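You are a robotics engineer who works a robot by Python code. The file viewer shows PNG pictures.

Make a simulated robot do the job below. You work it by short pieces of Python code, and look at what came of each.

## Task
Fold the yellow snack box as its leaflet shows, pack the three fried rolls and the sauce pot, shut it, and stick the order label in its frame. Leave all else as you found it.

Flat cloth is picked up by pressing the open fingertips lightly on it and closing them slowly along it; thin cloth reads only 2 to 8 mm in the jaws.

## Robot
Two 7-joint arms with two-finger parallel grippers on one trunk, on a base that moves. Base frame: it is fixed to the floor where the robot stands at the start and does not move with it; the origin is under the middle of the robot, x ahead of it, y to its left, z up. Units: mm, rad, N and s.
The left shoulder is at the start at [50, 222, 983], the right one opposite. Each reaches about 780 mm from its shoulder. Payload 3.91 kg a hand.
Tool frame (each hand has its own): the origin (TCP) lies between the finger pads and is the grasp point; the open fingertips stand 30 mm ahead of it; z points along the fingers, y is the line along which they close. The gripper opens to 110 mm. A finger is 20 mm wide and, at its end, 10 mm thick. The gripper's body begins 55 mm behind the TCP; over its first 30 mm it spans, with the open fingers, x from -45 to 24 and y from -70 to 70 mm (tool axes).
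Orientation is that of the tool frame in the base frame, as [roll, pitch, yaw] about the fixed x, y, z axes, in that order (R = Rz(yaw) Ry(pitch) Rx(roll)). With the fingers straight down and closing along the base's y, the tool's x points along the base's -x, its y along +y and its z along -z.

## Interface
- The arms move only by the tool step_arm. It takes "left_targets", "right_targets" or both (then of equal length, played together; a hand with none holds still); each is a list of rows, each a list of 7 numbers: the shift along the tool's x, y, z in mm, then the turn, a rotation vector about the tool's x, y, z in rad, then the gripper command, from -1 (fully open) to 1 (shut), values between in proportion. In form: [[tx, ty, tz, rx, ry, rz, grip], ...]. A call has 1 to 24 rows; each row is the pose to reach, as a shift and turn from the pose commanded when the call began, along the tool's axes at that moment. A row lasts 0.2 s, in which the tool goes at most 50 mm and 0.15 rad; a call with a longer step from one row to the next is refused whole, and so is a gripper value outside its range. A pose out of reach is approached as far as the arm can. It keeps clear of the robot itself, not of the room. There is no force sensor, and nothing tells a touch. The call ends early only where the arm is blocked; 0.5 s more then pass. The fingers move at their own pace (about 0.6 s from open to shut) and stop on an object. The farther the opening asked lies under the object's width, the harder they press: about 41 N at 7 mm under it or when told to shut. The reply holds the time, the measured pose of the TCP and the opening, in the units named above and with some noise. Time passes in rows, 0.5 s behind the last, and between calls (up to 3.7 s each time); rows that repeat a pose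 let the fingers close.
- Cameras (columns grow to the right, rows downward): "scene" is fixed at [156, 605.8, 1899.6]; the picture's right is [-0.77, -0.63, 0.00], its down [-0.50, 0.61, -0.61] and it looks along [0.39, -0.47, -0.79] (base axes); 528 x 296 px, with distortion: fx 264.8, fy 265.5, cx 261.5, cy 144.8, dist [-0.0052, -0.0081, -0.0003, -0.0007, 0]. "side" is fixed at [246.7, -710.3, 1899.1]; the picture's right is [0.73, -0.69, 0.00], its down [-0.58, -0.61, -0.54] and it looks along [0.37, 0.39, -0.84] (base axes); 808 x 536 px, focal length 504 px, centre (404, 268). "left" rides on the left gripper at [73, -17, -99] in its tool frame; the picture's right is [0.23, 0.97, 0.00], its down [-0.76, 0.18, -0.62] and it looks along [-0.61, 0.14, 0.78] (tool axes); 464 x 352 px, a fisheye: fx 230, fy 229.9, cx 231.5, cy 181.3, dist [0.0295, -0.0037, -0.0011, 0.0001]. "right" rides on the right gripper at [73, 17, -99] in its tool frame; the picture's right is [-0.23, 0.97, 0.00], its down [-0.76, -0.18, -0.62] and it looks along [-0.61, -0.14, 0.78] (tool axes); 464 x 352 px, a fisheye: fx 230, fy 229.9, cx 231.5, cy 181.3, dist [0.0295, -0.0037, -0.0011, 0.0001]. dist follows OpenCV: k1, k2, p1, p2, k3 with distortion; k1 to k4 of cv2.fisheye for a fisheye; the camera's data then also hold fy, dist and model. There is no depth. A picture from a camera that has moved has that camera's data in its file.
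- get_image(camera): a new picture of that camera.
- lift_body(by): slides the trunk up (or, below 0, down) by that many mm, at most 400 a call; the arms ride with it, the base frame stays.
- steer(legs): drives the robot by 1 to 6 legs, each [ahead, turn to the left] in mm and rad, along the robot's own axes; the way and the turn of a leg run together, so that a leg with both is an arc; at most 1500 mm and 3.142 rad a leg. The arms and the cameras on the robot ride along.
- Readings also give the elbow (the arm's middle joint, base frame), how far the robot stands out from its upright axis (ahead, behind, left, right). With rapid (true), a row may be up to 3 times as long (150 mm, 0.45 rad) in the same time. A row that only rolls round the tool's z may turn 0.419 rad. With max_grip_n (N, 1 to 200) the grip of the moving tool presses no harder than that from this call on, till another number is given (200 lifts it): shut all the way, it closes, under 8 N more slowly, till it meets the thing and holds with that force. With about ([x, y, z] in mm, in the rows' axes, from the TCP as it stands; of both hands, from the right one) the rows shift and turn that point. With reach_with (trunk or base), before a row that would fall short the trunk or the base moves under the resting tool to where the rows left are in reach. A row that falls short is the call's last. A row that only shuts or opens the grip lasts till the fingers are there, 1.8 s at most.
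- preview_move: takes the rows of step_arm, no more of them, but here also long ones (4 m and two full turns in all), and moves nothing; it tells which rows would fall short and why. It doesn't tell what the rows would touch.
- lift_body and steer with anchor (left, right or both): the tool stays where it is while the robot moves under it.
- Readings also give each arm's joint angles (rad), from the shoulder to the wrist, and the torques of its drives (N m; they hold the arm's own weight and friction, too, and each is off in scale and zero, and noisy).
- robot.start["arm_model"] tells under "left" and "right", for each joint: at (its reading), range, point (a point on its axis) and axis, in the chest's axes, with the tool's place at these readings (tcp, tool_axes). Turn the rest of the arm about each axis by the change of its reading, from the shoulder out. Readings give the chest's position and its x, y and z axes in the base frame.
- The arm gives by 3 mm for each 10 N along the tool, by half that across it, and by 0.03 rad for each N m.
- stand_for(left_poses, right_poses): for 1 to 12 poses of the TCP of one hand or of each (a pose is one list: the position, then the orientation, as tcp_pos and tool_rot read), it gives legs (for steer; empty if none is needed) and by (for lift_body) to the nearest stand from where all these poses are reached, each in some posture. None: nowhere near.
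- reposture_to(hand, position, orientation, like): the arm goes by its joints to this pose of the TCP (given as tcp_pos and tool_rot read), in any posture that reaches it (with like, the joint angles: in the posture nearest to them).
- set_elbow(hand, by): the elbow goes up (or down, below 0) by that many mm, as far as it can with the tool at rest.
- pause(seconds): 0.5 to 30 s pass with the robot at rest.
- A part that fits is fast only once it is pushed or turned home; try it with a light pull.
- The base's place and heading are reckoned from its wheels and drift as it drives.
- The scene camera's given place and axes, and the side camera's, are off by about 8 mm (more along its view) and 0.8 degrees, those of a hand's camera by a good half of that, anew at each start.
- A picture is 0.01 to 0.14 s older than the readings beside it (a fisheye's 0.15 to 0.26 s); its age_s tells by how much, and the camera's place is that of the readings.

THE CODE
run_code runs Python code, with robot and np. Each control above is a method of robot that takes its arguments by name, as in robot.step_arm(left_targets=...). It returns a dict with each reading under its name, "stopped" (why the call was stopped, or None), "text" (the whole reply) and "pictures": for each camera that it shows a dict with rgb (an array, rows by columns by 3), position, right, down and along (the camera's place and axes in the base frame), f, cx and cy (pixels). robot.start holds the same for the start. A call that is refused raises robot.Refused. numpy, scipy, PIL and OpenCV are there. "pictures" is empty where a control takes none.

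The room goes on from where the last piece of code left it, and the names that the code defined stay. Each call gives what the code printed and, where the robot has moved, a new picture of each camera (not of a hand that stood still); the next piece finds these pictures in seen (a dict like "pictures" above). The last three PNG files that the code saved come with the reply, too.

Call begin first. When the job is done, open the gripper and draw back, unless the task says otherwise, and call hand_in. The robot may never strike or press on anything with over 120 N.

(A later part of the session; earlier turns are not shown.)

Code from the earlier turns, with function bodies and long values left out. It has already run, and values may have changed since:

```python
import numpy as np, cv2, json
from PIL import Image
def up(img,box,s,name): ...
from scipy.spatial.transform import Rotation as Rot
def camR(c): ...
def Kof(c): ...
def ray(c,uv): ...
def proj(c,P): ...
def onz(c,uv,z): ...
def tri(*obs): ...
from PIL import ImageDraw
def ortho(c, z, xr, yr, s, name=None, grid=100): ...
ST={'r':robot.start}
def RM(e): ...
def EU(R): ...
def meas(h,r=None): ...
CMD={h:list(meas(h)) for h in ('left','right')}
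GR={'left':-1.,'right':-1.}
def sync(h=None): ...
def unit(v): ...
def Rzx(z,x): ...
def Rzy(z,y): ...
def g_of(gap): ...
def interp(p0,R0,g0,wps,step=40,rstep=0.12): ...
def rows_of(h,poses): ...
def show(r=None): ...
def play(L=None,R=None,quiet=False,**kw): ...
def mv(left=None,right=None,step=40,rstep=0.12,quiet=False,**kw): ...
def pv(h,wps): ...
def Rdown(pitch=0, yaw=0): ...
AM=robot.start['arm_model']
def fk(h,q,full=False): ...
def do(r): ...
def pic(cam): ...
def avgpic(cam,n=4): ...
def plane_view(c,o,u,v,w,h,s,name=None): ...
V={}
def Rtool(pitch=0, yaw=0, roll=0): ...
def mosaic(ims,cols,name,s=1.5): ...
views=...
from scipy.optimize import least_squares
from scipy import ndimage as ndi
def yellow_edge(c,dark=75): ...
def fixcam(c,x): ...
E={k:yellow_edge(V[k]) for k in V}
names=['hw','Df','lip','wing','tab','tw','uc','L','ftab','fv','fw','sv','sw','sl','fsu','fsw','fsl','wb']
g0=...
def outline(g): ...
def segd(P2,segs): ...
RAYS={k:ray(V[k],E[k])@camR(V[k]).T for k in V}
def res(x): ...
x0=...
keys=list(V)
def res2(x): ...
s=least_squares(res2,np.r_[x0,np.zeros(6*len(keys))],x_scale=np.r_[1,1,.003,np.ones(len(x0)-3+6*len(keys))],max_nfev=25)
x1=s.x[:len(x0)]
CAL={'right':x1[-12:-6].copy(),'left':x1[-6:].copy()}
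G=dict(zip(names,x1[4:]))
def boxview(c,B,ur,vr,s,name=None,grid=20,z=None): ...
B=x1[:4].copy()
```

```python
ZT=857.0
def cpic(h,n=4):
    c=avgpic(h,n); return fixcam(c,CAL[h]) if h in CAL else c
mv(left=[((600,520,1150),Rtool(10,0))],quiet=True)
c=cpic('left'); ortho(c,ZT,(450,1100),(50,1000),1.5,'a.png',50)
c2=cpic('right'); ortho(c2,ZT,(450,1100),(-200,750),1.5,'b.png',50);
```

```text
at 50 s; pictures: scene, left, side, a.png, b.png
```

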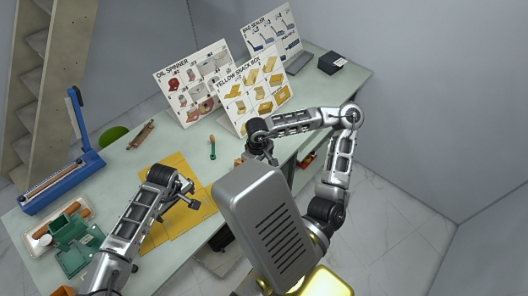

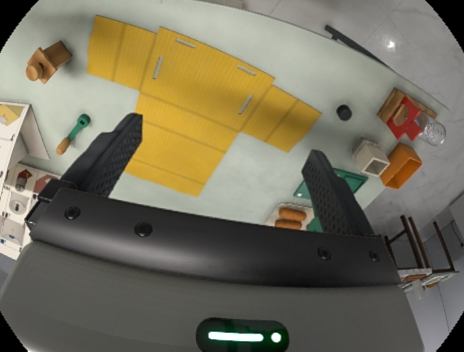

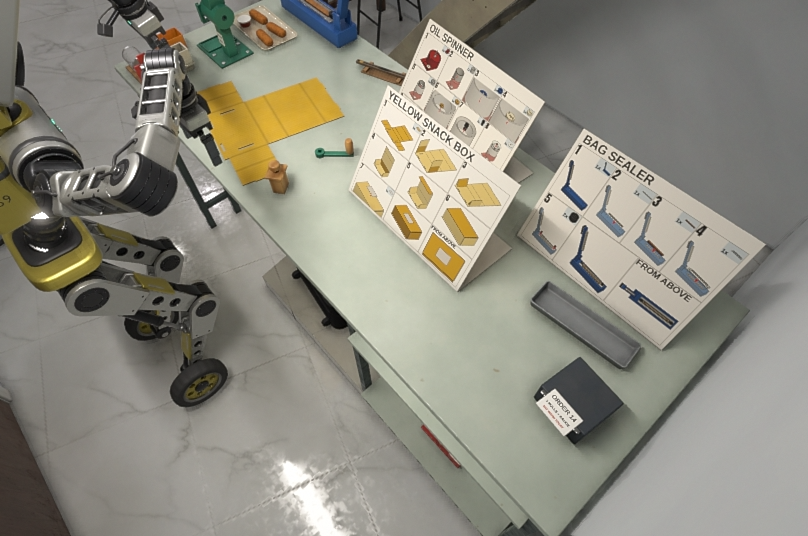

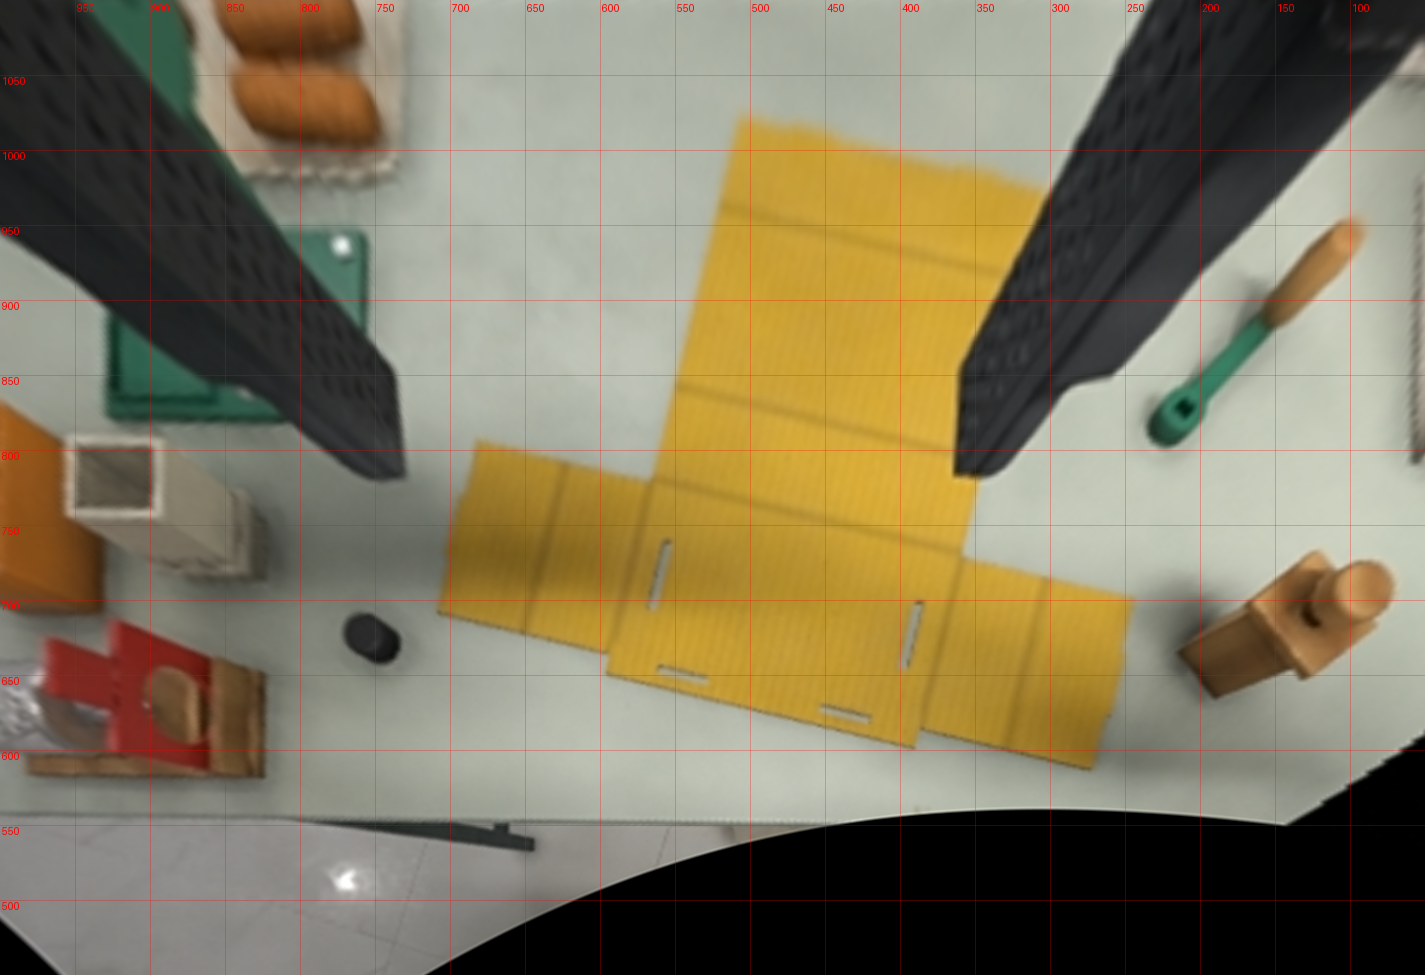

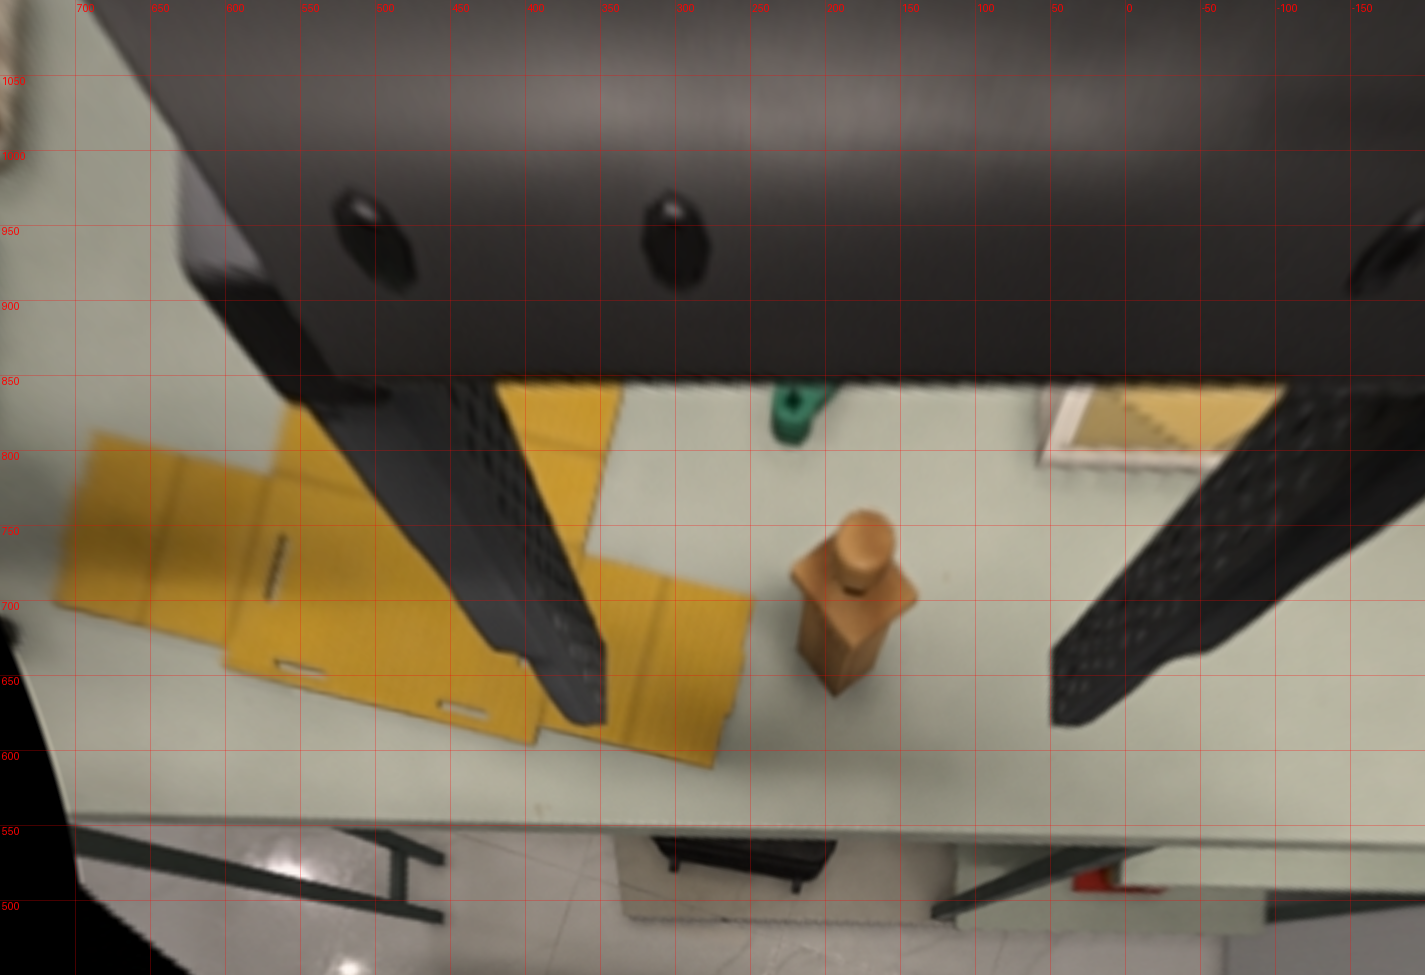

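```python
def bx(u,v,w=0,B_=None):
    b=B if B_ is None else B_; c,s=np.cos(b[2]),np.sin(b[2]); return np.array([b[0]+c*u-s*v,b[1]+s*u+c*v,b[3]+w])
mv(left=[((500,700,1130),Rtool(10,-25))],quiet=True)
Rr=Rtool(0,np.degrees(B[2]))
mv(right=[(bx(-15,0,200),Rr),(bx(-15,0,50),Rr)],quiet=True)
for w in (38,34,32,30,28,26):
    r=mv(right=[(bx(-15,0,w),Rr,None,2)],quiet=True); print(w,meas('right')[0]-CMD['right'][0],r['right_joint torques'],r['chest position'])
```

```text
38 [ 0.4 -0.3  1.6] [15.88, 0.86, 3.4, -2.74, -0.09, -0.07, -0.03] [190.7, 464.4, 1133.7]
34 [-0.2 -0.1  1.4] [15.58, 0.18, 3.18, -3.37, -0.09, -0.1, -0.1] [190.7, 464.4, 1133.7]
32 [ 0.1  0.8 -0.2] [14.99, 0.11, 3.11, -3.39, -0.09, 0.01, -0.12] [190.7, 464.4, 1133.7]
30 [0.1 0.8 1.8] [12.92, 0.1, 2.82, -3.26, -0.17, -0.23, -0.09] [190.4, 464.4, 1133.7]
28 [0.1 0.8 3.7] [11.51, -0.12, 2.09, -2.53, -0.25, -0.38, -0.08] [187.7, 464.7, 1133.2]
26 [0.1 0.8 5.7] [9.81, -0.2, 1.53, -2.22, -0.28, -0.54, -0.05] [187.4, 464.7, 1133.3]
at 59 s; pictures: scene, right, left, side
```

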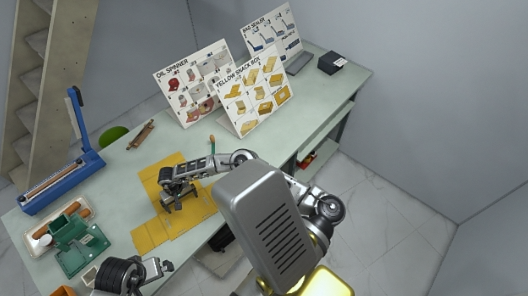

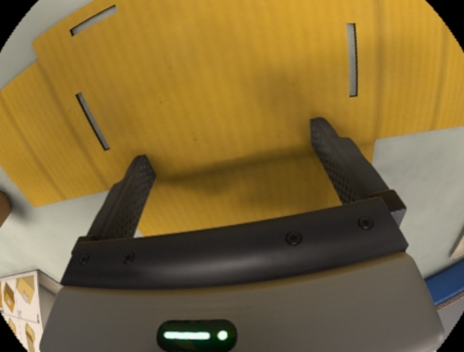

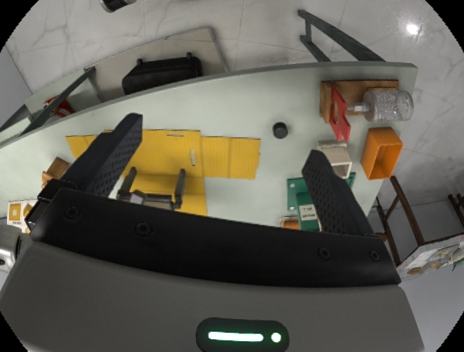

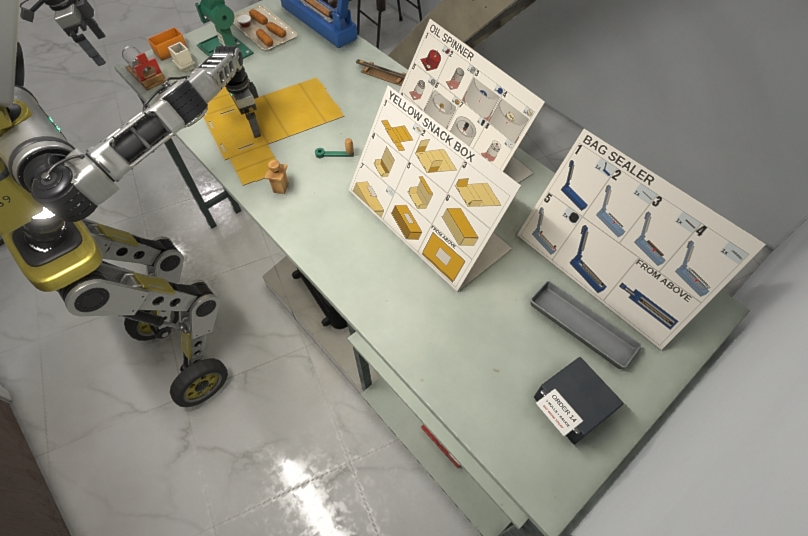

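```python
Bt=np.array([624,472,np.radians(-1),B[3]])
Bm=np.array([715,472,np.radians(-4),B[3]])
r=mv(right=[(bx(-15,0,27.5,Bm),Rtool(0,-4),None,6)],step=12)
```

```text
left [ 500.9  697.8 1130. ] err [ 0.9 -2.2  0. ] rot err 0.007 gap 109.9 q [2.64, 1.14, -2.01, 2.22, -1.01, 1.62, -2.54] elb [319.3, 948.1, 1252.2]
right [702.9 473.4 892.3] err [2.9 0.4 4.8] rot err 0.010 gap 110.0 q [1.8, -0.03, -2.17, 1.1, -1.07, 1.17, -2.12] elb [531.4, 265.7, 1184.8]
t 60.1 base [192.9, 466.0, -0.008] chest [188.2, 464.4, 1130.5] stopped None
at 60 s; pictures: scene, right, side
```

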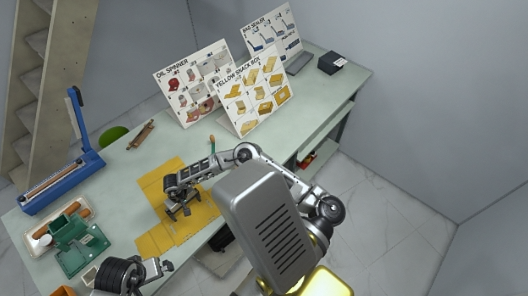

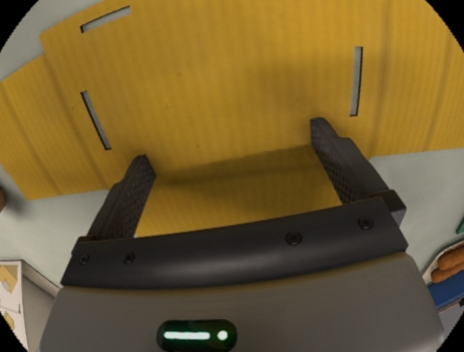

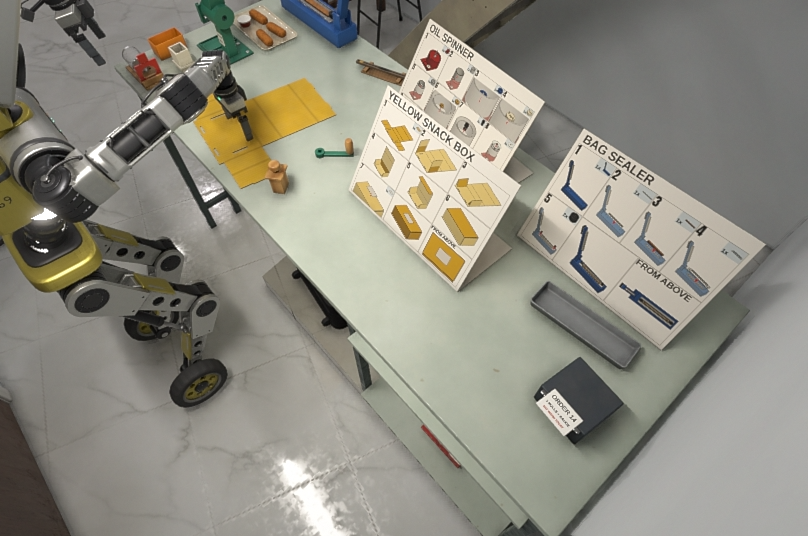

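```python
G['wb']=0; SEG=outline(G)
def fitB(cs,B0,segs=None,fitz=False,dark=75,verbose=True,fss=(10,3,1)):
    segs=SEG if segs is None else segs
    rs=[(c,ray(c,yellow_edge(c,dark))) for c in cs]
    def f(x):
        out=[]
        for c,v in rs:
            z=x[3] if fitz else B0[3]
            t=(z-c['position'][2])/v[:,2]; Pw=c['position']+v*t[:,None]
            q=(Pw[:,:2]-x[:2])@np.array([[np.cos(x[2]),-np.sin(x[2])],[np.sin(x[2]),np.cos(x[2])]]); q[:,1]=abs(q[:,1])
            out.append(np.minimum(segd(q,segs),40))
        return np.concatenate(out)
    x=np.array(B0,float)
    for fs in fss: s=least_squares(f,x,loss='cauchy',f_scale=fs,x_scale=[1,1,.005,1]); x=s.x
    if not fitz: x[3]=B0[3]
    if verbose: print('B',x[:2],'deg %.2f z %.1f'%(np.degrees(x[2]),x[3]),'n',len(s.fun),'inl',int((s.fun<1).sum()),'med %.2f'%np.median(s.fun))
    return x
c=cpic('right'); B=fitB([c],[720,470,np.radians(-9),860.5],fitz=True,dark=30)
```

```text
B [723.5 468. ] deg -8.91 z 861.8 n 1267 inl 572 med 9.58
at 60 s; pictures: none, as the robot has not moved
```

```python
def T2(b): 
    c,s=np.cos(b[2]),np.sin(b[2]); return np.array([[c,-s,b[0]],[s,c,b[1]],[0,0,1]])
def carry(h,Bfrom,Bto):
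    M=T2(Bto)@np.linalg.inv(T2(Bfrom)); p,R=CMD[h]; q=M@np.r_[p[:2],1]
    return np.r_[q[:2],p[2]],Rot.from_euler('z',Bto[2]-Bfrom[2]).as_matrix()@R
mv(right=[(None,Rtool(0,-4,-0.7),None,2)],quiet=True)
Bm=np.array([665,472,np.radians(-1),B[3]])
r=mv(right=[carry('right',B,Bm)],step=10,quiet=True)
c=cpic('right'); B=fitB([c],Bm,fitz=True,dark=30)
```

```text
B [677.6 472.7] deg -4.38 z 860.5 n 1498 inl 756 med 0.88
at 62 s; pictures: scene, right, side
```

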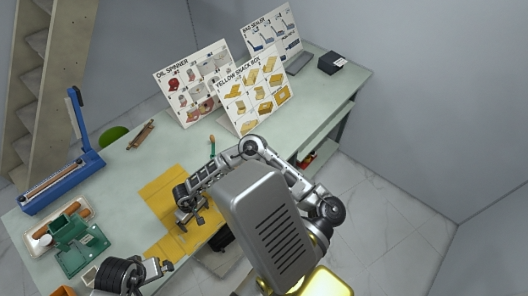

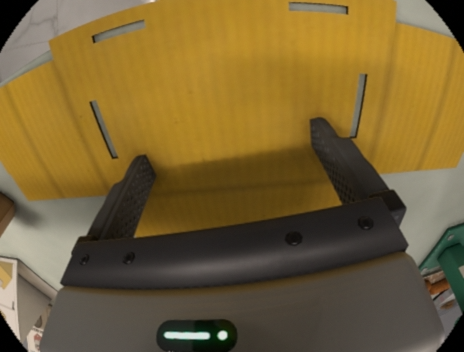

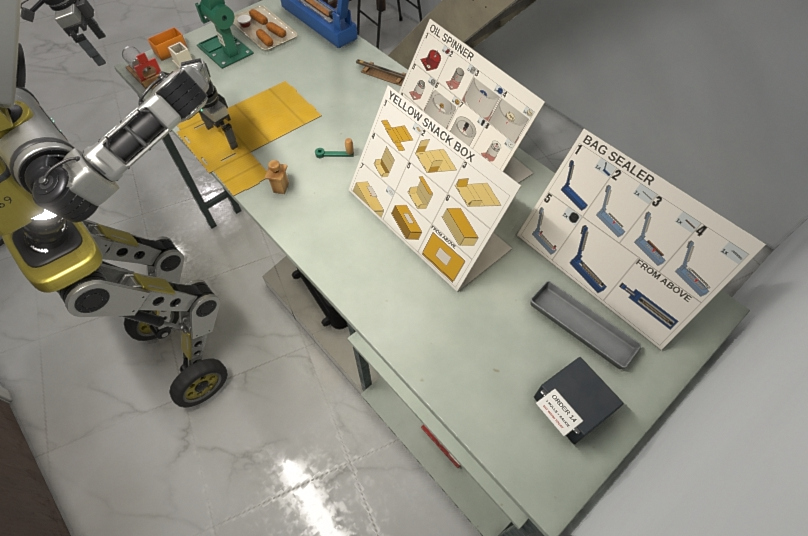

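```python
B[3]=861
Rr=Rtool(0,np.degrees(B[2]),-0.3)
p=CMD['right'][0]
mv(right=[(np.r_[p[:2],905],None),(bx(20,0,44),Rr),(bx(20,0,32),Rr,None,2),(bx(20,0,24.5),Rr,None,2)],quiet=True)
Bt[3]=861
r=mv(right=[carry('right',B,Bt)],step=8,quiet=True)
c=cpic('right'); B=fitB([c],Bt,fitz=True,dark=30); show()
```

```text
B [634.4 468.9] deg -2.29 z 858.7 n 1410 inl 333 med 25.50
left [ 501.   697.8 1129.9] err [ 1.  -2.2 -0.1] rot err 0.007 gap 109.9 q [2.64, 1.15, -2.01, 2.22, -1.02, 1.61, -2.53] elb [318.1, 947.3, 1251.7]
right [646.8 472.1 893.8] err [2.8 0.4 8.3] rot err 0.011 gap 109.9 q [1.87, 0.04, -2.17, 1.41, -1.14, 1.08, -1.96] elb [523.9, 241.4, 1212.4]
t 65.6 base [192.9, 466.0, -0.008] chest [189.9, 464.8, 1133.8] stopped None
at 66 s; pictures: scene, right, side
```

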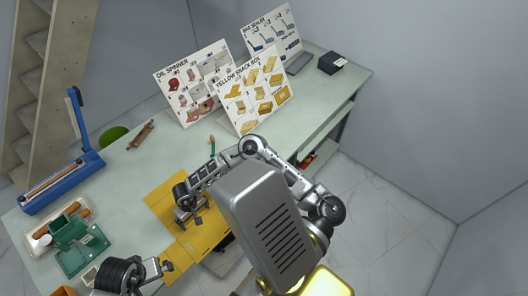

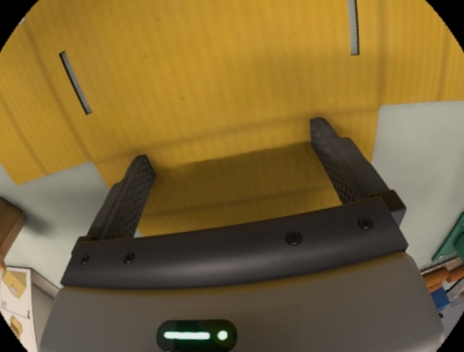

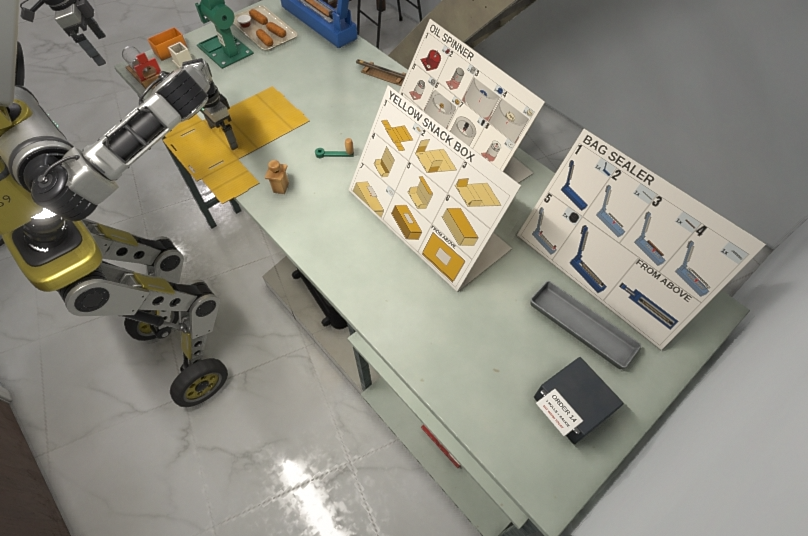

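```python
Bt2=Bt.copy(); Bt2[0]-=4; Bt2[2]=np.radians(-0.3)
r=mv(right=[carry('right',B,Bt2)],step=4,quiet=True)
mv(right=[(CMD['right'][0]+[0,0,20],None,None,2),((640,400,1020),Rtool(10,0))],quiet=True)
do(robot.steer(legs=[[-130,0]]))
mv(right=[((590,420,1000),Rtool(10,0))],left=[((500,660,1050),Rtool(15,-25))],quiet=True)
c=cpic('right'); c2=cpic('left'); B=fitB([c,c2],Bt,fitz=True)
ortho(c,ZT,(450,900),(200,750),2.2,'a.png',50);
```

```text
left [ 370.5  699.6 1130.3] err [0. 0. 0.] rot err 0.000 gap 109.9 q [2.64, 1.15, -2.01, 2.22, -1.02, 1.61, -2.53] elb [186.3, 950.8, 1248.5]
right [ 507.9  401.7 1020.6] err [0. 0. 0.] rot err 0.000 gap 110.0 q [2.22, 0.32, -2.13, 1.74, -1.15, 1.13, -1.95] elb [342.4, 163.5, 1301.9]
t 70.1 base [59.2, 462.5, -0.006] chest [58.8, 465.0, 1133.3] stopped None
B [620.2 476.7] deg -2.00 z 862.7 n 1002 inl 591 med 0.75
at 71 s; pictures: scene, right, left, side, a.png
```

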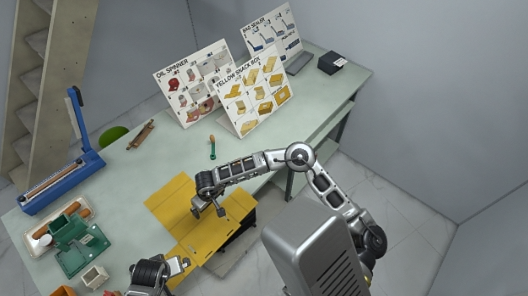

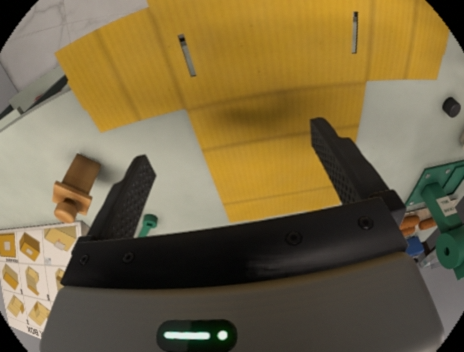

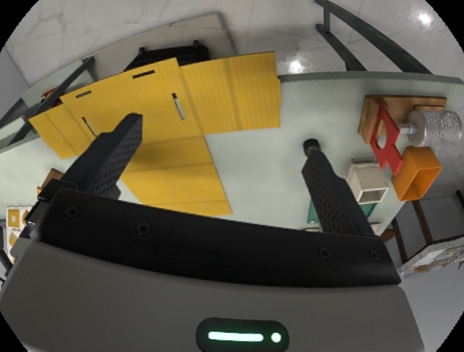

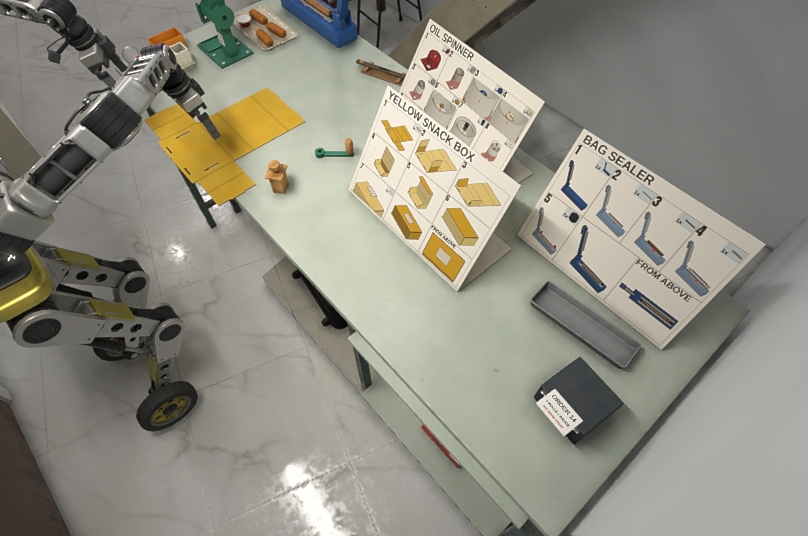

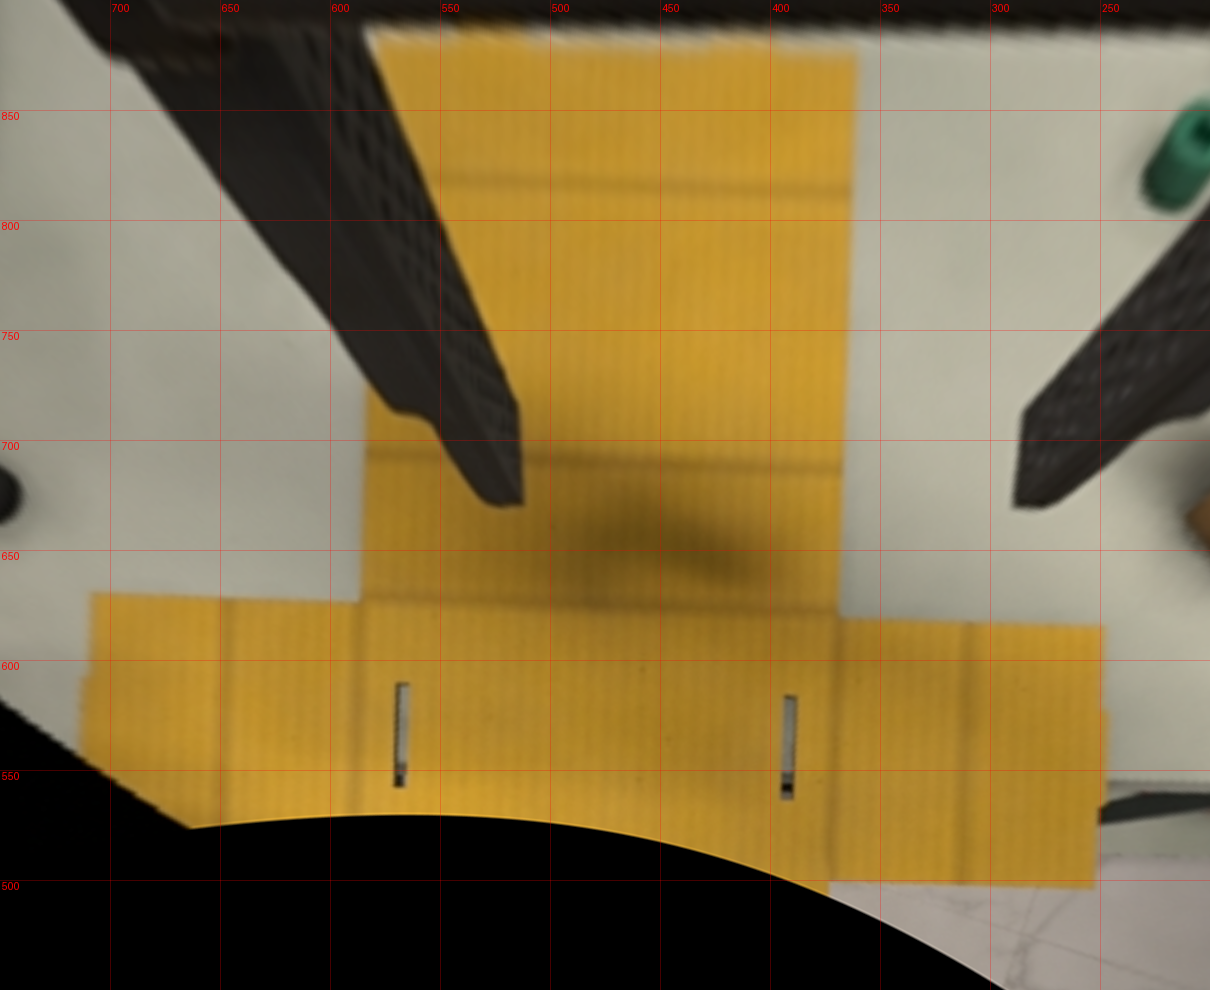

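```python
def chest(r=None):
    r=r or ST['r']; return np.array(r['chest position'],float),np.array(r['chest axes'],float).T
def ik(h,p,R,q0,ch=None,iters=60,lam=0.02):
    cp,cR=ch or chest(); p=cR.T@(np.array(p)-cp); R=cR.T@R
    rg=np.array(AM[h]['range']); q=np.array(q0,float)
    for i in range(iters):
        t,Rt,pts,axs=fk(h,q,True)
        e=np.r_[(p-t)/300,Rot.from_matrix(R@Rt.T).as_rotvec()]
        if np.linalg.norm(e)<1e-4: break
        J=np.vstack([np.cross(axs,t-pts).T/300,axs.T])
        dq=J.T@np.linalg.solve(J@J.T+lam**2*np.eye(6),e)
        dq*=min(1,0.4/np.abs(dq).max()); q=np.clip(q+dq,rg[:,0],rg[:,1])
    return q,np.linalg.norm(e)
def margin(h,q):
    rg=np.array(AM[h]['range']); return np.minimum(q-rg[:,0],rg[:,1]-q).min()
def elbow(h,q,ch=None):
    cp,cR=ch or chest(); return cp+cR@fk(h,q,True)[2][3]
def postures(h,poses,n=40,ch=None,top=6,seed=0):
    rng=np.random.default_rng(seed); rg=np.array(AM[h]['range']); out=[]
    for i in range(n):
        q=rg[:,0]+(rg[:,1]-rg[:,0])*rng.random(7); qs=[]
        for w in poses:
            q,e=ik(h,w[0],w[1],q,ch)
            if e>2e-3: break
            qs.append(q)
        else: out.append((min(margin(h,x) for x in qs),qs))
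    out.sort(key=lambda x:-x[0])
    for m,qs in out[:top]: print('m %.2f'%m,np.round(qs[0],2).tolist(),'->',np.round(qs[-1],2).tolist(),elbow(h,qs[0],ch),elbow(h,qs[-1],ch))
    return out
HV=105.3; H1=59.4; HW=-1.5
def bdir(u,v,w): return bx(u,v,w)-bx(0,0,0)
def wing_pose(side,t1,t2,s=40,u=-115,opt=1,off=0):
    t1=np.radians(t1); ph=t1+np.radians(t2)
    v=HV+H1*np.cos(t1)+s*np.cos(ph)-off*np.sin(ph); w=HW+H1*np.sin(t1)+s*np.sin(ph)+off*np.cos(ph)
    return bx(u,side*v,w),Rzx(bdir(1,0,0),opt*bdir(0,side*np.cos(ph),np.sin(ph)))
B[3]=862
path=[(0,0),(30,0),(60,0),(90,0),(90,30),(90,60),(90,90),(90,120),(90,145)]
for opt in (1,-1):
    print('opt',opt); postures('left',[wing_pose(1,a,b,opt=opt) for a,b in path],60)
show()
```

```text
opt 1
m 0.04 [-0.33, 0.09, -0.04, 2.02, 2.82, 0.13, 1.96] -> [0.43, 0.61, -1.27, 2.03, 2.16, 1.24, -0.96] [ 35.2 715.  845.5] [224.4 842.1 903.9]
m 0.00 [-0.27, 0.43, -0.28, 2.02, 2.01, 0.4, 3.0] -> [0.71, 0.65, -1.58, 2.03, 2.27, 1.43, -0.81] [ 57.4 806.  864.2] [275.9 849.5 943.8]
m 0.00 [-0.27, 0.43, -0.28, 2.02, 2.01, 0.4, 3.0] -> [0.71, 0.65, -1.58, 2.03, 2.27, 1.43, -0.81] [ 57.4 806.  864.2] [275.9 849.5 943.8]
m 0.00 [-0.27, 0.43, -0.28, 2.02, 2.01, 0.4, 3.0] -> [0.71, 0.65, -1.58, 2.03, 2.27, 1.43, -0.81] [ 57.4 806.  864.2] [275.9 849.5 943.8]
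m 0.00 [-0.33, 0.09, -0.04, 2.02, 2.86, 0.13, 1.92] -> [0.41, 0.61, -1.24, 2.03, 2.15, 1.23, -0.97] [ 35.1 713.4 845.4] [220.6 840.9 901.3]
m 0.00 [-0.33, 0.09, -0.04, 2.02, 2.86, 0.13, 1.92] -> [0.41, 0.61, -1.24, 2.03, 2.15, 1.23, -0.97] [ 35.1 713.4 845.4] [220.6 840.9 901.3]
opt -1
m 0.24 [-0.32, 0.17, -0.09, 2.02, -0.71, -0.17, 2.4] -> [0.6, 0.64, -1.45, 2.03, -0.92, -1.36, -0.87] [ 37.5 735.5 847.6] [255.1 848.6 926.8]
m 0.01 [-0.28, 0.41, -0.27, 2.02, -1.12, -0.38, 2.99] -> [0.71, 0.65, -1.58, 2.03, -0.88, -1.43, -0.81] [ 56.  802.6 863. ] [275.3 849.5 943.4]
m 0.00 [-0.27, 0.43, -0.28, 2.02, -1.13, -0.4, 3.0] -> [0.71, 0.65, -1.58, 2.03, -0.88, -1.43, -0.81] [ 57.3 805.8 864.1] [275.7 849.5 943.7]
m 0.00 [-0.27, 0.43, -0.28, 2.02, -1.13, -0.4, 3.0] -> [0.71, 0.65, -1.58, 2.03, -0.88, -1.43, -0.81] [ 57.3 805.8 864.1] [275.7 849.5 943.7]
m 0.00 [-0.27, 0.43, -0.28, 2.02, -1.13, -0.4, 3.0] -> [0.71, 0.65, -1.58, 2.03, -0.88, -1.43, -0.81] [ 57.3 805.8 864.1] [275.7 849.5 943.7]
m 0.00 [-0.27, 0.43, -0.28, 2.02, -1.13, -0.4, 3.0] -> [0.71, 0.65, -1.58, 2.03, -0.88, -1.43, -0.81] [ 57.3 805.8 864.1] [275.7 849.5 943.7]
left [ 499.7  660.8 1048.3] err [-0.3  0.8 -1.7] rot err 0.007 gap 109.9 q [2.29, 0.87, -2.12, 1.96, -1.28, 1.22, -2.6] elb [273.9, 904.1, 1259.2]
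right [ 590.3  422.2 1001.7] err [0.3 2.2 1.7] rot err 0.002 gap 110.0 q [2.04, 0.18, -2.11, 1.32, -1.14, 1.19, -2.16] elb [377.1, 205.8, 1257.1]
t 71.4 base [61.0, 465.3, -0.005] chest [59.6, 465.8, 1132.6] stopped None
at 71 s; pictures: none, as the robot has not moved
```

```python
def qnow(h): return np.array(ST['r'][h+'_joint angles'],float)
HP=np.array([[0,0,30],[10,65,30],[10,-65,30],[-45,70,-55],[-45,-70,-55],[24,70,-55],[24,-70,-55],[100,17,-99],[100,-17,-99],[0,0,-190]],float)
def jpath(h,q0,q1,n=11):
    cp,cR=chest()
    for t in np.linspace(0,1,n):
        q=q0+(q1-q0)*t; p,R=fk(h,q); P_=cp+(p+HP@R.T)@cR.T
        print('%.1f'%t,cp+cR@p,'z',np.round(R[:,2],2).tolist(),'minz %.0f maxx %.0f'%(P_[:,2].min(),P_[:,0].max()),'elb',elbow(h,q))
p,R=wing_pose(1,0,0,opt=-1); print(p)
qa=np.array([-0.32,0.17,-0.09,2.02,-0.71,-0.17,2.4])
pA=np.array([450,700,930.]); qA,e=ik('left',pA,R,qa); print(np.round(qA,2).tolist(),e)
jpath('left',qnow('left'),qA)
```

```text
[512.4 685.3 860.5]
[-0.53, 0.36, -0.07, 2.39, -0.62, -0.37, 2.43] 1.3735825440050094e-05
0.0 [ 501.1  661.1 1047.9] z [0.23, -0.1, -0.97] minz 1016 maxx 557 elb [ 274.3  902.3 1260.1]
0.1 [ 469.9  571.4 1008.8] z [0.09, -0.36, -0.93] minz 957 maxx 515 elb [ 312.7  890.  1218.6]
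0.2 [424.9 492.9 994.8] z [-0.08, -0.61, -0.79] minz 940 maxx 499 elb [ 338.7  877.7 1165.2]
0.3 [ 382.2  433.  1008.4] z [-0.21, -0.81, -0.54] minz 980 maxx 475 elb [ 348.8  865.6 1103.9]
0.4 [ 357.1  397.7 1042.4] z [-0.25, -0.94, -0.23] minz 996 maxx 442 elb [ 340.8  853.8 1039.7]
0.5 [ 358.9  390.2 1081.6] z [-0.15, -0.98, 0.1] minz 994 maxx 464 elb [314.  842.4 978.1]
0.6 [ 386.4  411.3 1107.6] z [0.07, -0.93, 0.36] minz 1021 maxx 481 elb [269.5 831.5 924.7]
0.7 [ 427.8  458.4 1105.5] z [0.37, -0.79, 0.49] minz 978 maxx 485 elb [209.9 821.  884.7]
0.8 [ 464.3  526.8 1069.5] z [0.68, -0.57, 0.46] minz 934 maxx 533 elb [139.5 810.8 862.4]
0.9 [ 476.2  609.9 1005.5] z [0.91, -0.31, 0.27] minz 911 maxx 528 elb [ 63.6 800.8 860.8]
1.0 [450. 700. 930.] z [1.0, -0.03, 0.0] minz 860 maxx 480 elb [-11.6 790.9 881.2]
at 71 s; pictures: none, as the robot has not moved
```

```python
R90=wing_pose(1,90,0,opt=-1)[1]
pv('left',[((500,680,980),R90)])
r=mv(left=[((500,680,980),R90)])
r=robot.set_elbow(hand='left',by=-250); ST['r']=r; show()
```

```text
left hand would fall short: row 1 (row 1: joint 4, 5 at its end (1 is at the shoulder); short by 25.0 mm and 0.471 rad; another posture of the arm reaches the last pose; with reach_with the robot looks for a place from which the rows are in reach)
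left [ 498.5  676.1 1003.8] err [-1.5 -3.9 23.8] rot err 0.484 gap 109.9 q [1.49, 1.26, -1.7, 2.49, -2.85, 1.1, -1.77] elb [220.6, 964.9, 1121.5]
right [ 589.9  421.  1000.3] err [-0.1  1.   0.3] rot err 0.002 gap 110.0 q [2.05, 0.17, -2.13, 1.32, -1.13, 1.18, -2.17] elb [374.1, 207.9, 1258.4]
t 73.8 base [61.0, 465.4, -0.005] chest [59.2, 466.1, 1134.2] stopped None
left [ 498.2  676.1 1003.9] err [-1.8 -3.9 23.9] rot err 0.484 gap 109.9 q [0.18, 0.5, -0.13, 2.49, -2.85, 1.44, -2.82] elb [180.0, 826.8, 879.5]
right [ 589.7  421.3 1000.7] err [-0.3  1.3  0.7] rot err 0.004 gap 110.0 q [2.05, 0.17, -2.13, 1.32, -1.13, 1.18, -2.17] elb [374.1, 207.9, 1258.4]
t 76.6 base [61.0, 465.4, -0.005] chest [59.0, 465.5, 1134.5] stopped None
at 77 s; pictures: scene, left, side
```

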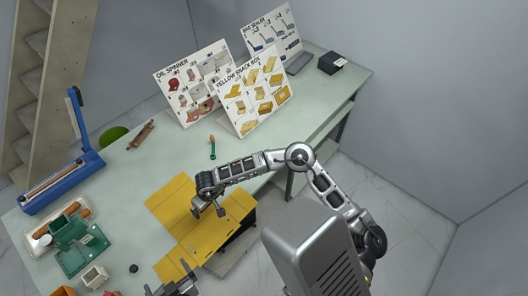

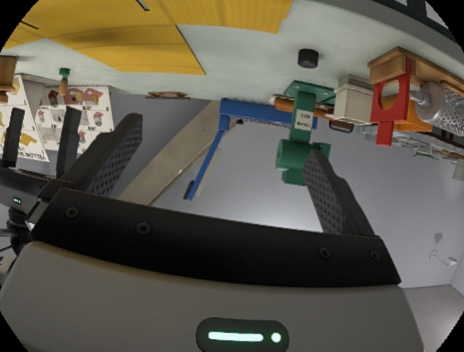

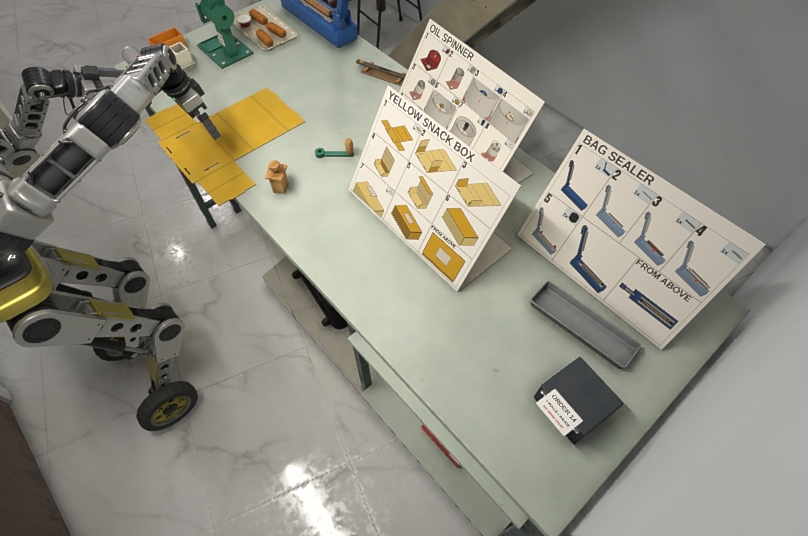

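```python
sync()
_play=play
def play(L=None,R=None,quiet=False,tol=(15,0.12),**kw):
    n=max(len(L or []),len(R or []))
    if L: L=L+[L[-1]]*(n-len(L))
    if R: R=R+[R[-1]]*(n-len(R))
    for i in range(0,n,24):
        a={}
        if L: a['left_targets']=rows_of('left',L[i:i+24])
        if R: a['right_targets']=rows_of('right',R[i:i+24])
        r=robot.step_arm(**a,**kw); ST['r']=r; bad=bool(r['stopped']) or 'short' in r['text']
        for h,T in (('left',L),('right',R)):
            if T:
                w=T[i:i+24][-1]; CMD[h]=[w[0].copy(),w[1].copy()]; GR[h]=w[2]
                p,Rm=meas(h)
                if np.linalg.norm(p-w[0])>tol[0] or np.linalg.norm(Rot.from_matrix(Rm.T@w[1]).as_rotvec())>tol[1]: bad=True
        if bad:
            print('STOPPED',r['stopped']); print([l for l in r['text'].split('\n') if not any(l.startswith(s) for s in ('left_','right_','time','chest','trunk t','robot x','stands'))]); show()
            for h,T in (('left',L),('right',R)):
                if T: sync(h)
            raise RuntimeError('move ended early')
    if not quiet: show()
    return r
def ok(h,wps):
    T=interp(*CMD[h],GR[h],wps,1e5,10)
    t=robot.preview_move(**{h+'_targets':rows_of(h,T)})['text']
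    if 'every row' not in t: raise RuntimeError(t)
R45=wing_pose(1,60,0,opt=-1)[1]
pA=np.array([470,700,930.]); qA,e=ik('left',pA,R45,qa-[0,0,0,0,0,0,1]); print(np.round(qA,2).tolist(),e)
jpath('left',qnow('left'),qA)
```

```text
[-0.44, 0.39, -0.1, 2.34, -0.61, -0.41, 1.41] 5.4043917669486865e-06
0.0 [ 499.9  675.6 1004.9] z [0.89, -0.12, -0.45] minz 959 maxx 534 elb [179.5 826.9 880. ]
0.1 [489.2 626.8 996.8] z [0.83, -0.38, -0.41] minz 945 maxx 519 elb [163.6 824.3 874.9]
0.2 [ 471.9  587.1 1000.1] z [0.74, -0.6, -0.3] minz 930 maxx 494 elb [147.4 821.7 870.7]
0.3 [ 453.9  561.2 1013.7] z [0.66, -0.74, -0.15] minz 943 maxx 486 elb [130.9 819.  867.6]
0.4 [ 440.9  551.4 1032.9] z [0.61, -0.79, 0.04] minz 953 maxx 495 elb [114.1 816.3 865.6]
0.5 [ 436.4  557.9 1051.1] z [0.61, -0.76, 0.22] minz 993 maxx 505 elb [ 97.2 813.7 864.6]
0.6 [ 441.1  578.5 1060.8] z [0.66, -0.66, 0.36] minz 966 maxx 509 elb [ 80.1 811.  864.7]
0.7 [ 452.4  608.7 1055.6] z [0.76, -0.5, 0.42] minz 967 maxx 505 elb [ 63.  808.3 866. ]
0.8 [ 465.4  643.1 1031.6] z [0.87, -0.32, 0.37] minz 922 maxx 499 elb [ 46.  805.5 868.4]
0.9 [473.4 675.3 988.5] z [0.96, -0.15, 0.23] minz 867 maxx 513 elb [ 29.1 802.8 871.8]
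1.0 [470. 700. 930.] z [1.0, -0.03, -0.0] minz 835 maxx 502 elb [ 12.3 800.  876.4]
at 77 s; pictures: none, as the robot has not moved
```

```python
mv(right=[((540,290,1030),None)],quiet=True)
pA=np.array([455,700,935.]); qA,e=ik('left',pA,R45,qA)
r=robot.reposture_to(hand='left',position=pA.tolist(),orientation=EU(R45).tolist(),like=qA.tolist()); do(r)
p,R=wing_pose(1,0,0,opt=-1,u=-175)
wp=[(p,R)]+[wing_pose(1,a,b,opt=-1) for a,b in path]
ok('left',wp)
mv(left=[(p,R,g_of(40))])
c=cpic('left'); 
```

```text
left [454.9 699.7 934.7] err [0. 0. 0.] rot err 0.000 gap 109.9 q [-0.24, 1.01, -0.56, 2.39, -1.0, -0.92, 2.16] elb [85.6, 932.2, 966.8]
right [ 542.3  289.7 1030.3] err [0. 0. 0.] rot err 0.000 gap 110.0 q [2.24, 0.6, -2.21, 1.72, -1.2, 1.2, -2.23] elb [312.9, 84.9, 1283.1]
t 84.6 base [61.0, 465.4, -0.005] chest [58.6, 464.4, 1133.5] stopped None
left [454.  686.5 861.9] err [ 1.5 -0.9  1.4] rot err 0.007 gap 39.7 q [-0.53, 0.21, -0.1, 2.15, -1.32, -0.17, 3.02] elb [-19.5, 747.2, 874.7]
right [ 542.4  289.7 1030.4] err [0.1 0.  0.1] rot err 0.000 gap 110.0 q [2.24, 0.6, -2.21, 1.72, -1.2, 1.2, -2.23] elb [312.9, 84.9, 1283.1]
t 87.4 base [61.0, 465.4, -0.005] chest [58.6, 464.4, 1133.3] stopped None
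at 87 s; pictures: scene, right, left, side
```

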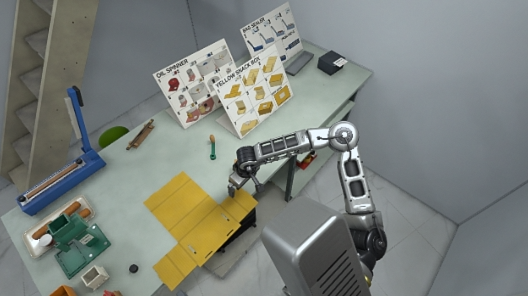

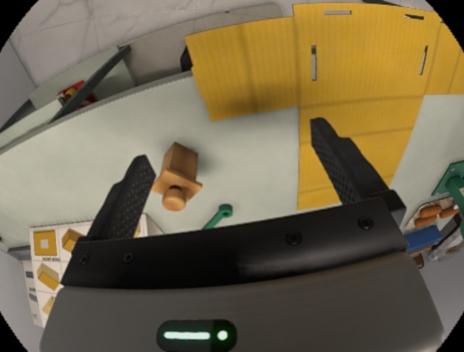

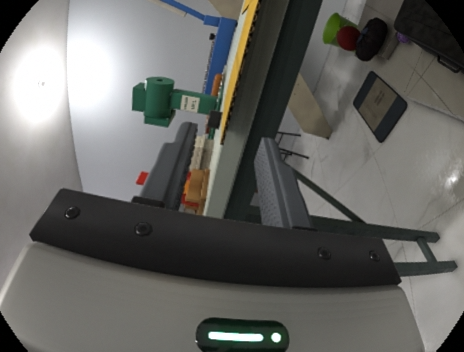

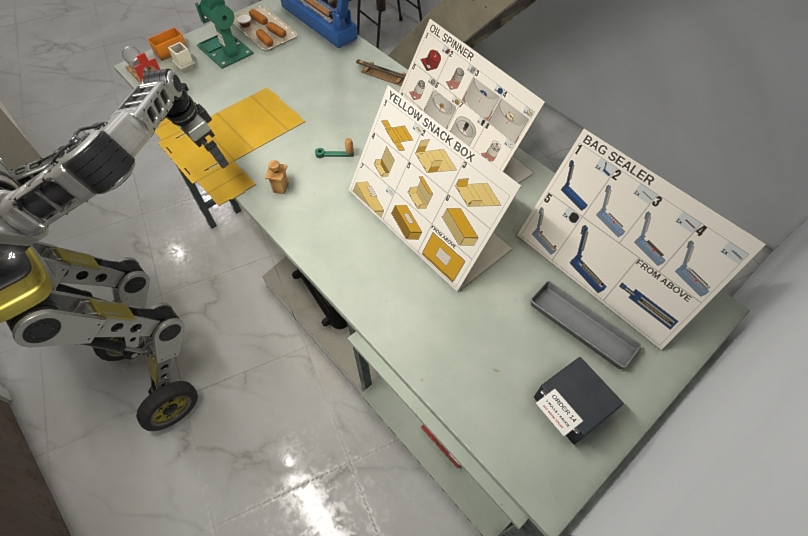

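```python
def look(c,target,fov=60,size=(1000,750),lines=None,name=None,upv=(0,0,1),gain=1.0):
    a=unit(np.array(target)-c['position']); rt=np.cross(a,upv)
    if np.linalg.norm(rt)<0.1: rt=np.cross(a,[1,0,0])
    rt=unit(rt); dn=np.cross(a,rt); f=size[0]/2/np.tan(np.radians(fov/2))
    U,Vv=np.meshgrid(np.arange(size[0])-size[0]/2,np.arange(size[1])-size[1]/2)
    d=a+U.ravel()[:,None]/f*rt+Vv.ravel()[:,None]/f*dn
    uv=proj(c,c['position']+100*d).astype(np.float32)
    im=cv2.remap(c['rgb'],uv[:,0].reshape(U.shape),uv[:,1].reshape(U.shape),cv2.INTER_CUBIC)
    if gain!=1: im=(255*(im/255.)**(1/gain)).astype(np.uint8)
    vc=dict(position=c['position'],right=rt,down=dn,along=a,f=f,cx=size[0]/2,cy=size[1]/2,rgb=im.copy())
    for l in lines or []:
        l=np.array(l)
        if ((l-c['position'])@a).min()<5: continue
        q=proj(vc,l); cv2.polylines(im,[np.int32(np.clip(q,-1e5,1e5)*16)],False,(0,0,255),1,cv2.LINE_AA,4)
    if name: Image.fromarray(im).save(name)
    vc['drawn']=im
    return vc
HB=62.5; HL=122.5; HF=61.5; H2=59.0; UB=2.5
def boxlines(L=(0,0),R=(0,0),K=(0,0,0),B_=None):
    f=lambda u,v,w: bx(u,v,w,B_); out=[[f(UB,HV,0),f(-130,HV,0),f(-130,-HV,0),f(UB,-HV,0),f(UB,HV,0)]]
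    for sd,A in ((1,L),(-1,R)):
        if A is None: continue
        t1=np.radians(A[0]); ph=t1+np.radians(A[1]); a=np.array([HV+H1*np.cos(t1),HW+H1*np.sin(t1)]); d=np.array([np.cos(ph),np.sin(ph)]); e=a+H2*d; t=a+(H2+3.3)*d
        g=lambda u,p: f(u,sd*p[0],p[1])
        out.append([g(0,(HV,HW)),g(0,a),g(0,e),g(-37,e),g(-37,t),g(-80,t),g(-80,e),g(-116.5,e),g(-116.5,a),g(-116.5,(HV,HW))]); out.append([g(0,a),g(-116.5,a)])
        out.append([f(u,sd*v,0) for u,v in ((-36,82.6),(-81,82.6),(-81,88.8),(-36,88.8),(-36,82.6))])
        out.append([f(u,sd*v,0) for u,v in ((-116.6,39),(-122,39),(-122,72),(-116.6,72),(-116.6,39))])
    if K is not None:
        p=np.array([UB,HW]); an=0; pts=[p]
        for k,l in zip(K,(HB,HL,HF)): an+=np.radians(k); p=p+l*np.array([np.cos(an),np.sin(an)]); pts.append(p)
        for sd in (1,-1): out.append([f(q[0],sd*HV,q[1]) for q in pts])
        for q in pts[1:]: out.append([f(q[0],HV,q[1]),f(q[0],-HV,q[1])])
    return out
look(c,bx(-116,170,0),80,lines=boxlines(),name='a.png',gain=1.3);
```

```text
at 87 s; pictures: a.png
```

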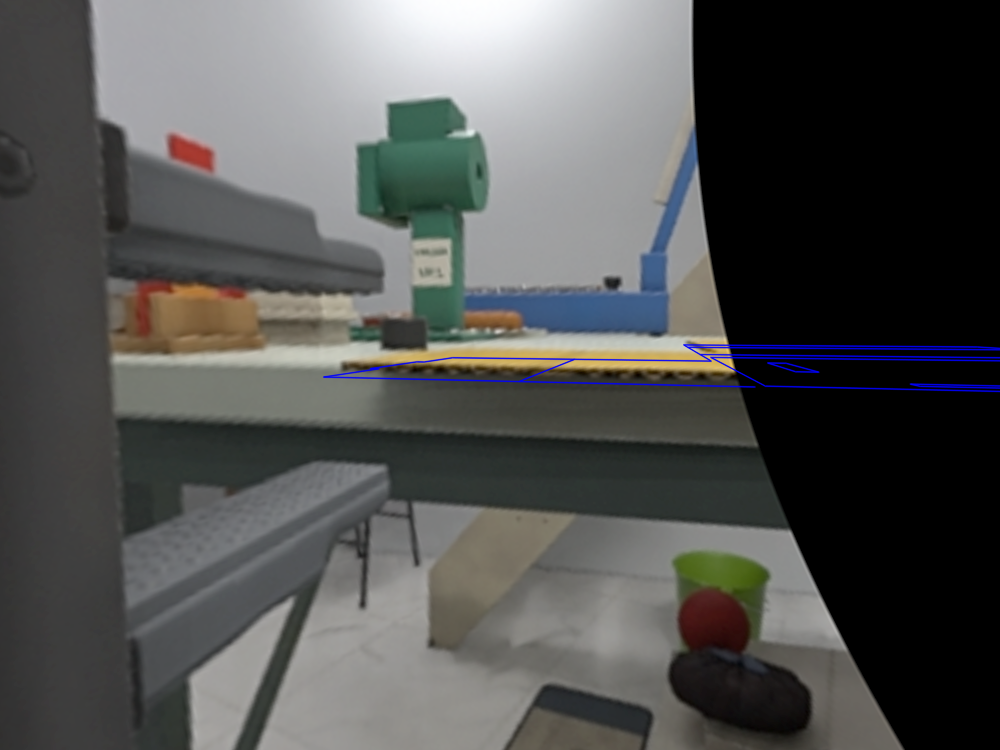

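```python
def fingerlines(h,gap=None,pose=None):
    p,R=pose or meas(h); g=(ST['r'][h+'_finger_gap'] if gap is None else gap)/2; out=[]
    for s_ in (1,-1):
        out.append([p+R@np.array(q) for q in ((10,s_*g,-30),(10,s_*g,30),(-10,s_*g,30),(-10,s_*g,-30))])
        out.append([p+R@np.array(q) for q in ((10,s_*g,30),(10,s_*(g+10),30),(10,s_*(g+10),0))])
    return out
c0=c
look(c0,meas('left')[0]+[15,0,0],50,lines=fingerlines('left'),name='b.png',gain=1.3)
p0,R0=CMD['left']
mv(left=[(p0+[0,10,50],wing_pose(1,25,0,opt=-1)[1]),(None,None,None,2)],quiet=True); c1=cpic('left')
mv(left=[(p0+[0,-20,110],wing_pose(1,60,0,opt=-1)[1]),(None,None,None,2)],quiet=True); c2=cpic('left')
BL=fitB([c1,c2],B,fitz=True)
va=look(c1,bx(-90,150,0),80,lines=boxlines(B_=BL),size=(1000,500))['drawn']; vb=look(c2,bx(-90,150,0),80,lines=boxlines(B_=BL),size=(1000,500))['drawn']
mosaic([va,vb],1,'a.png',1)
```

```text
B [605.1 469.4] deg -2.30 z 863.3 n 241 inl 117 med 1.05
at 91 s; pictures: scene, left, side, b.png, a.png
```

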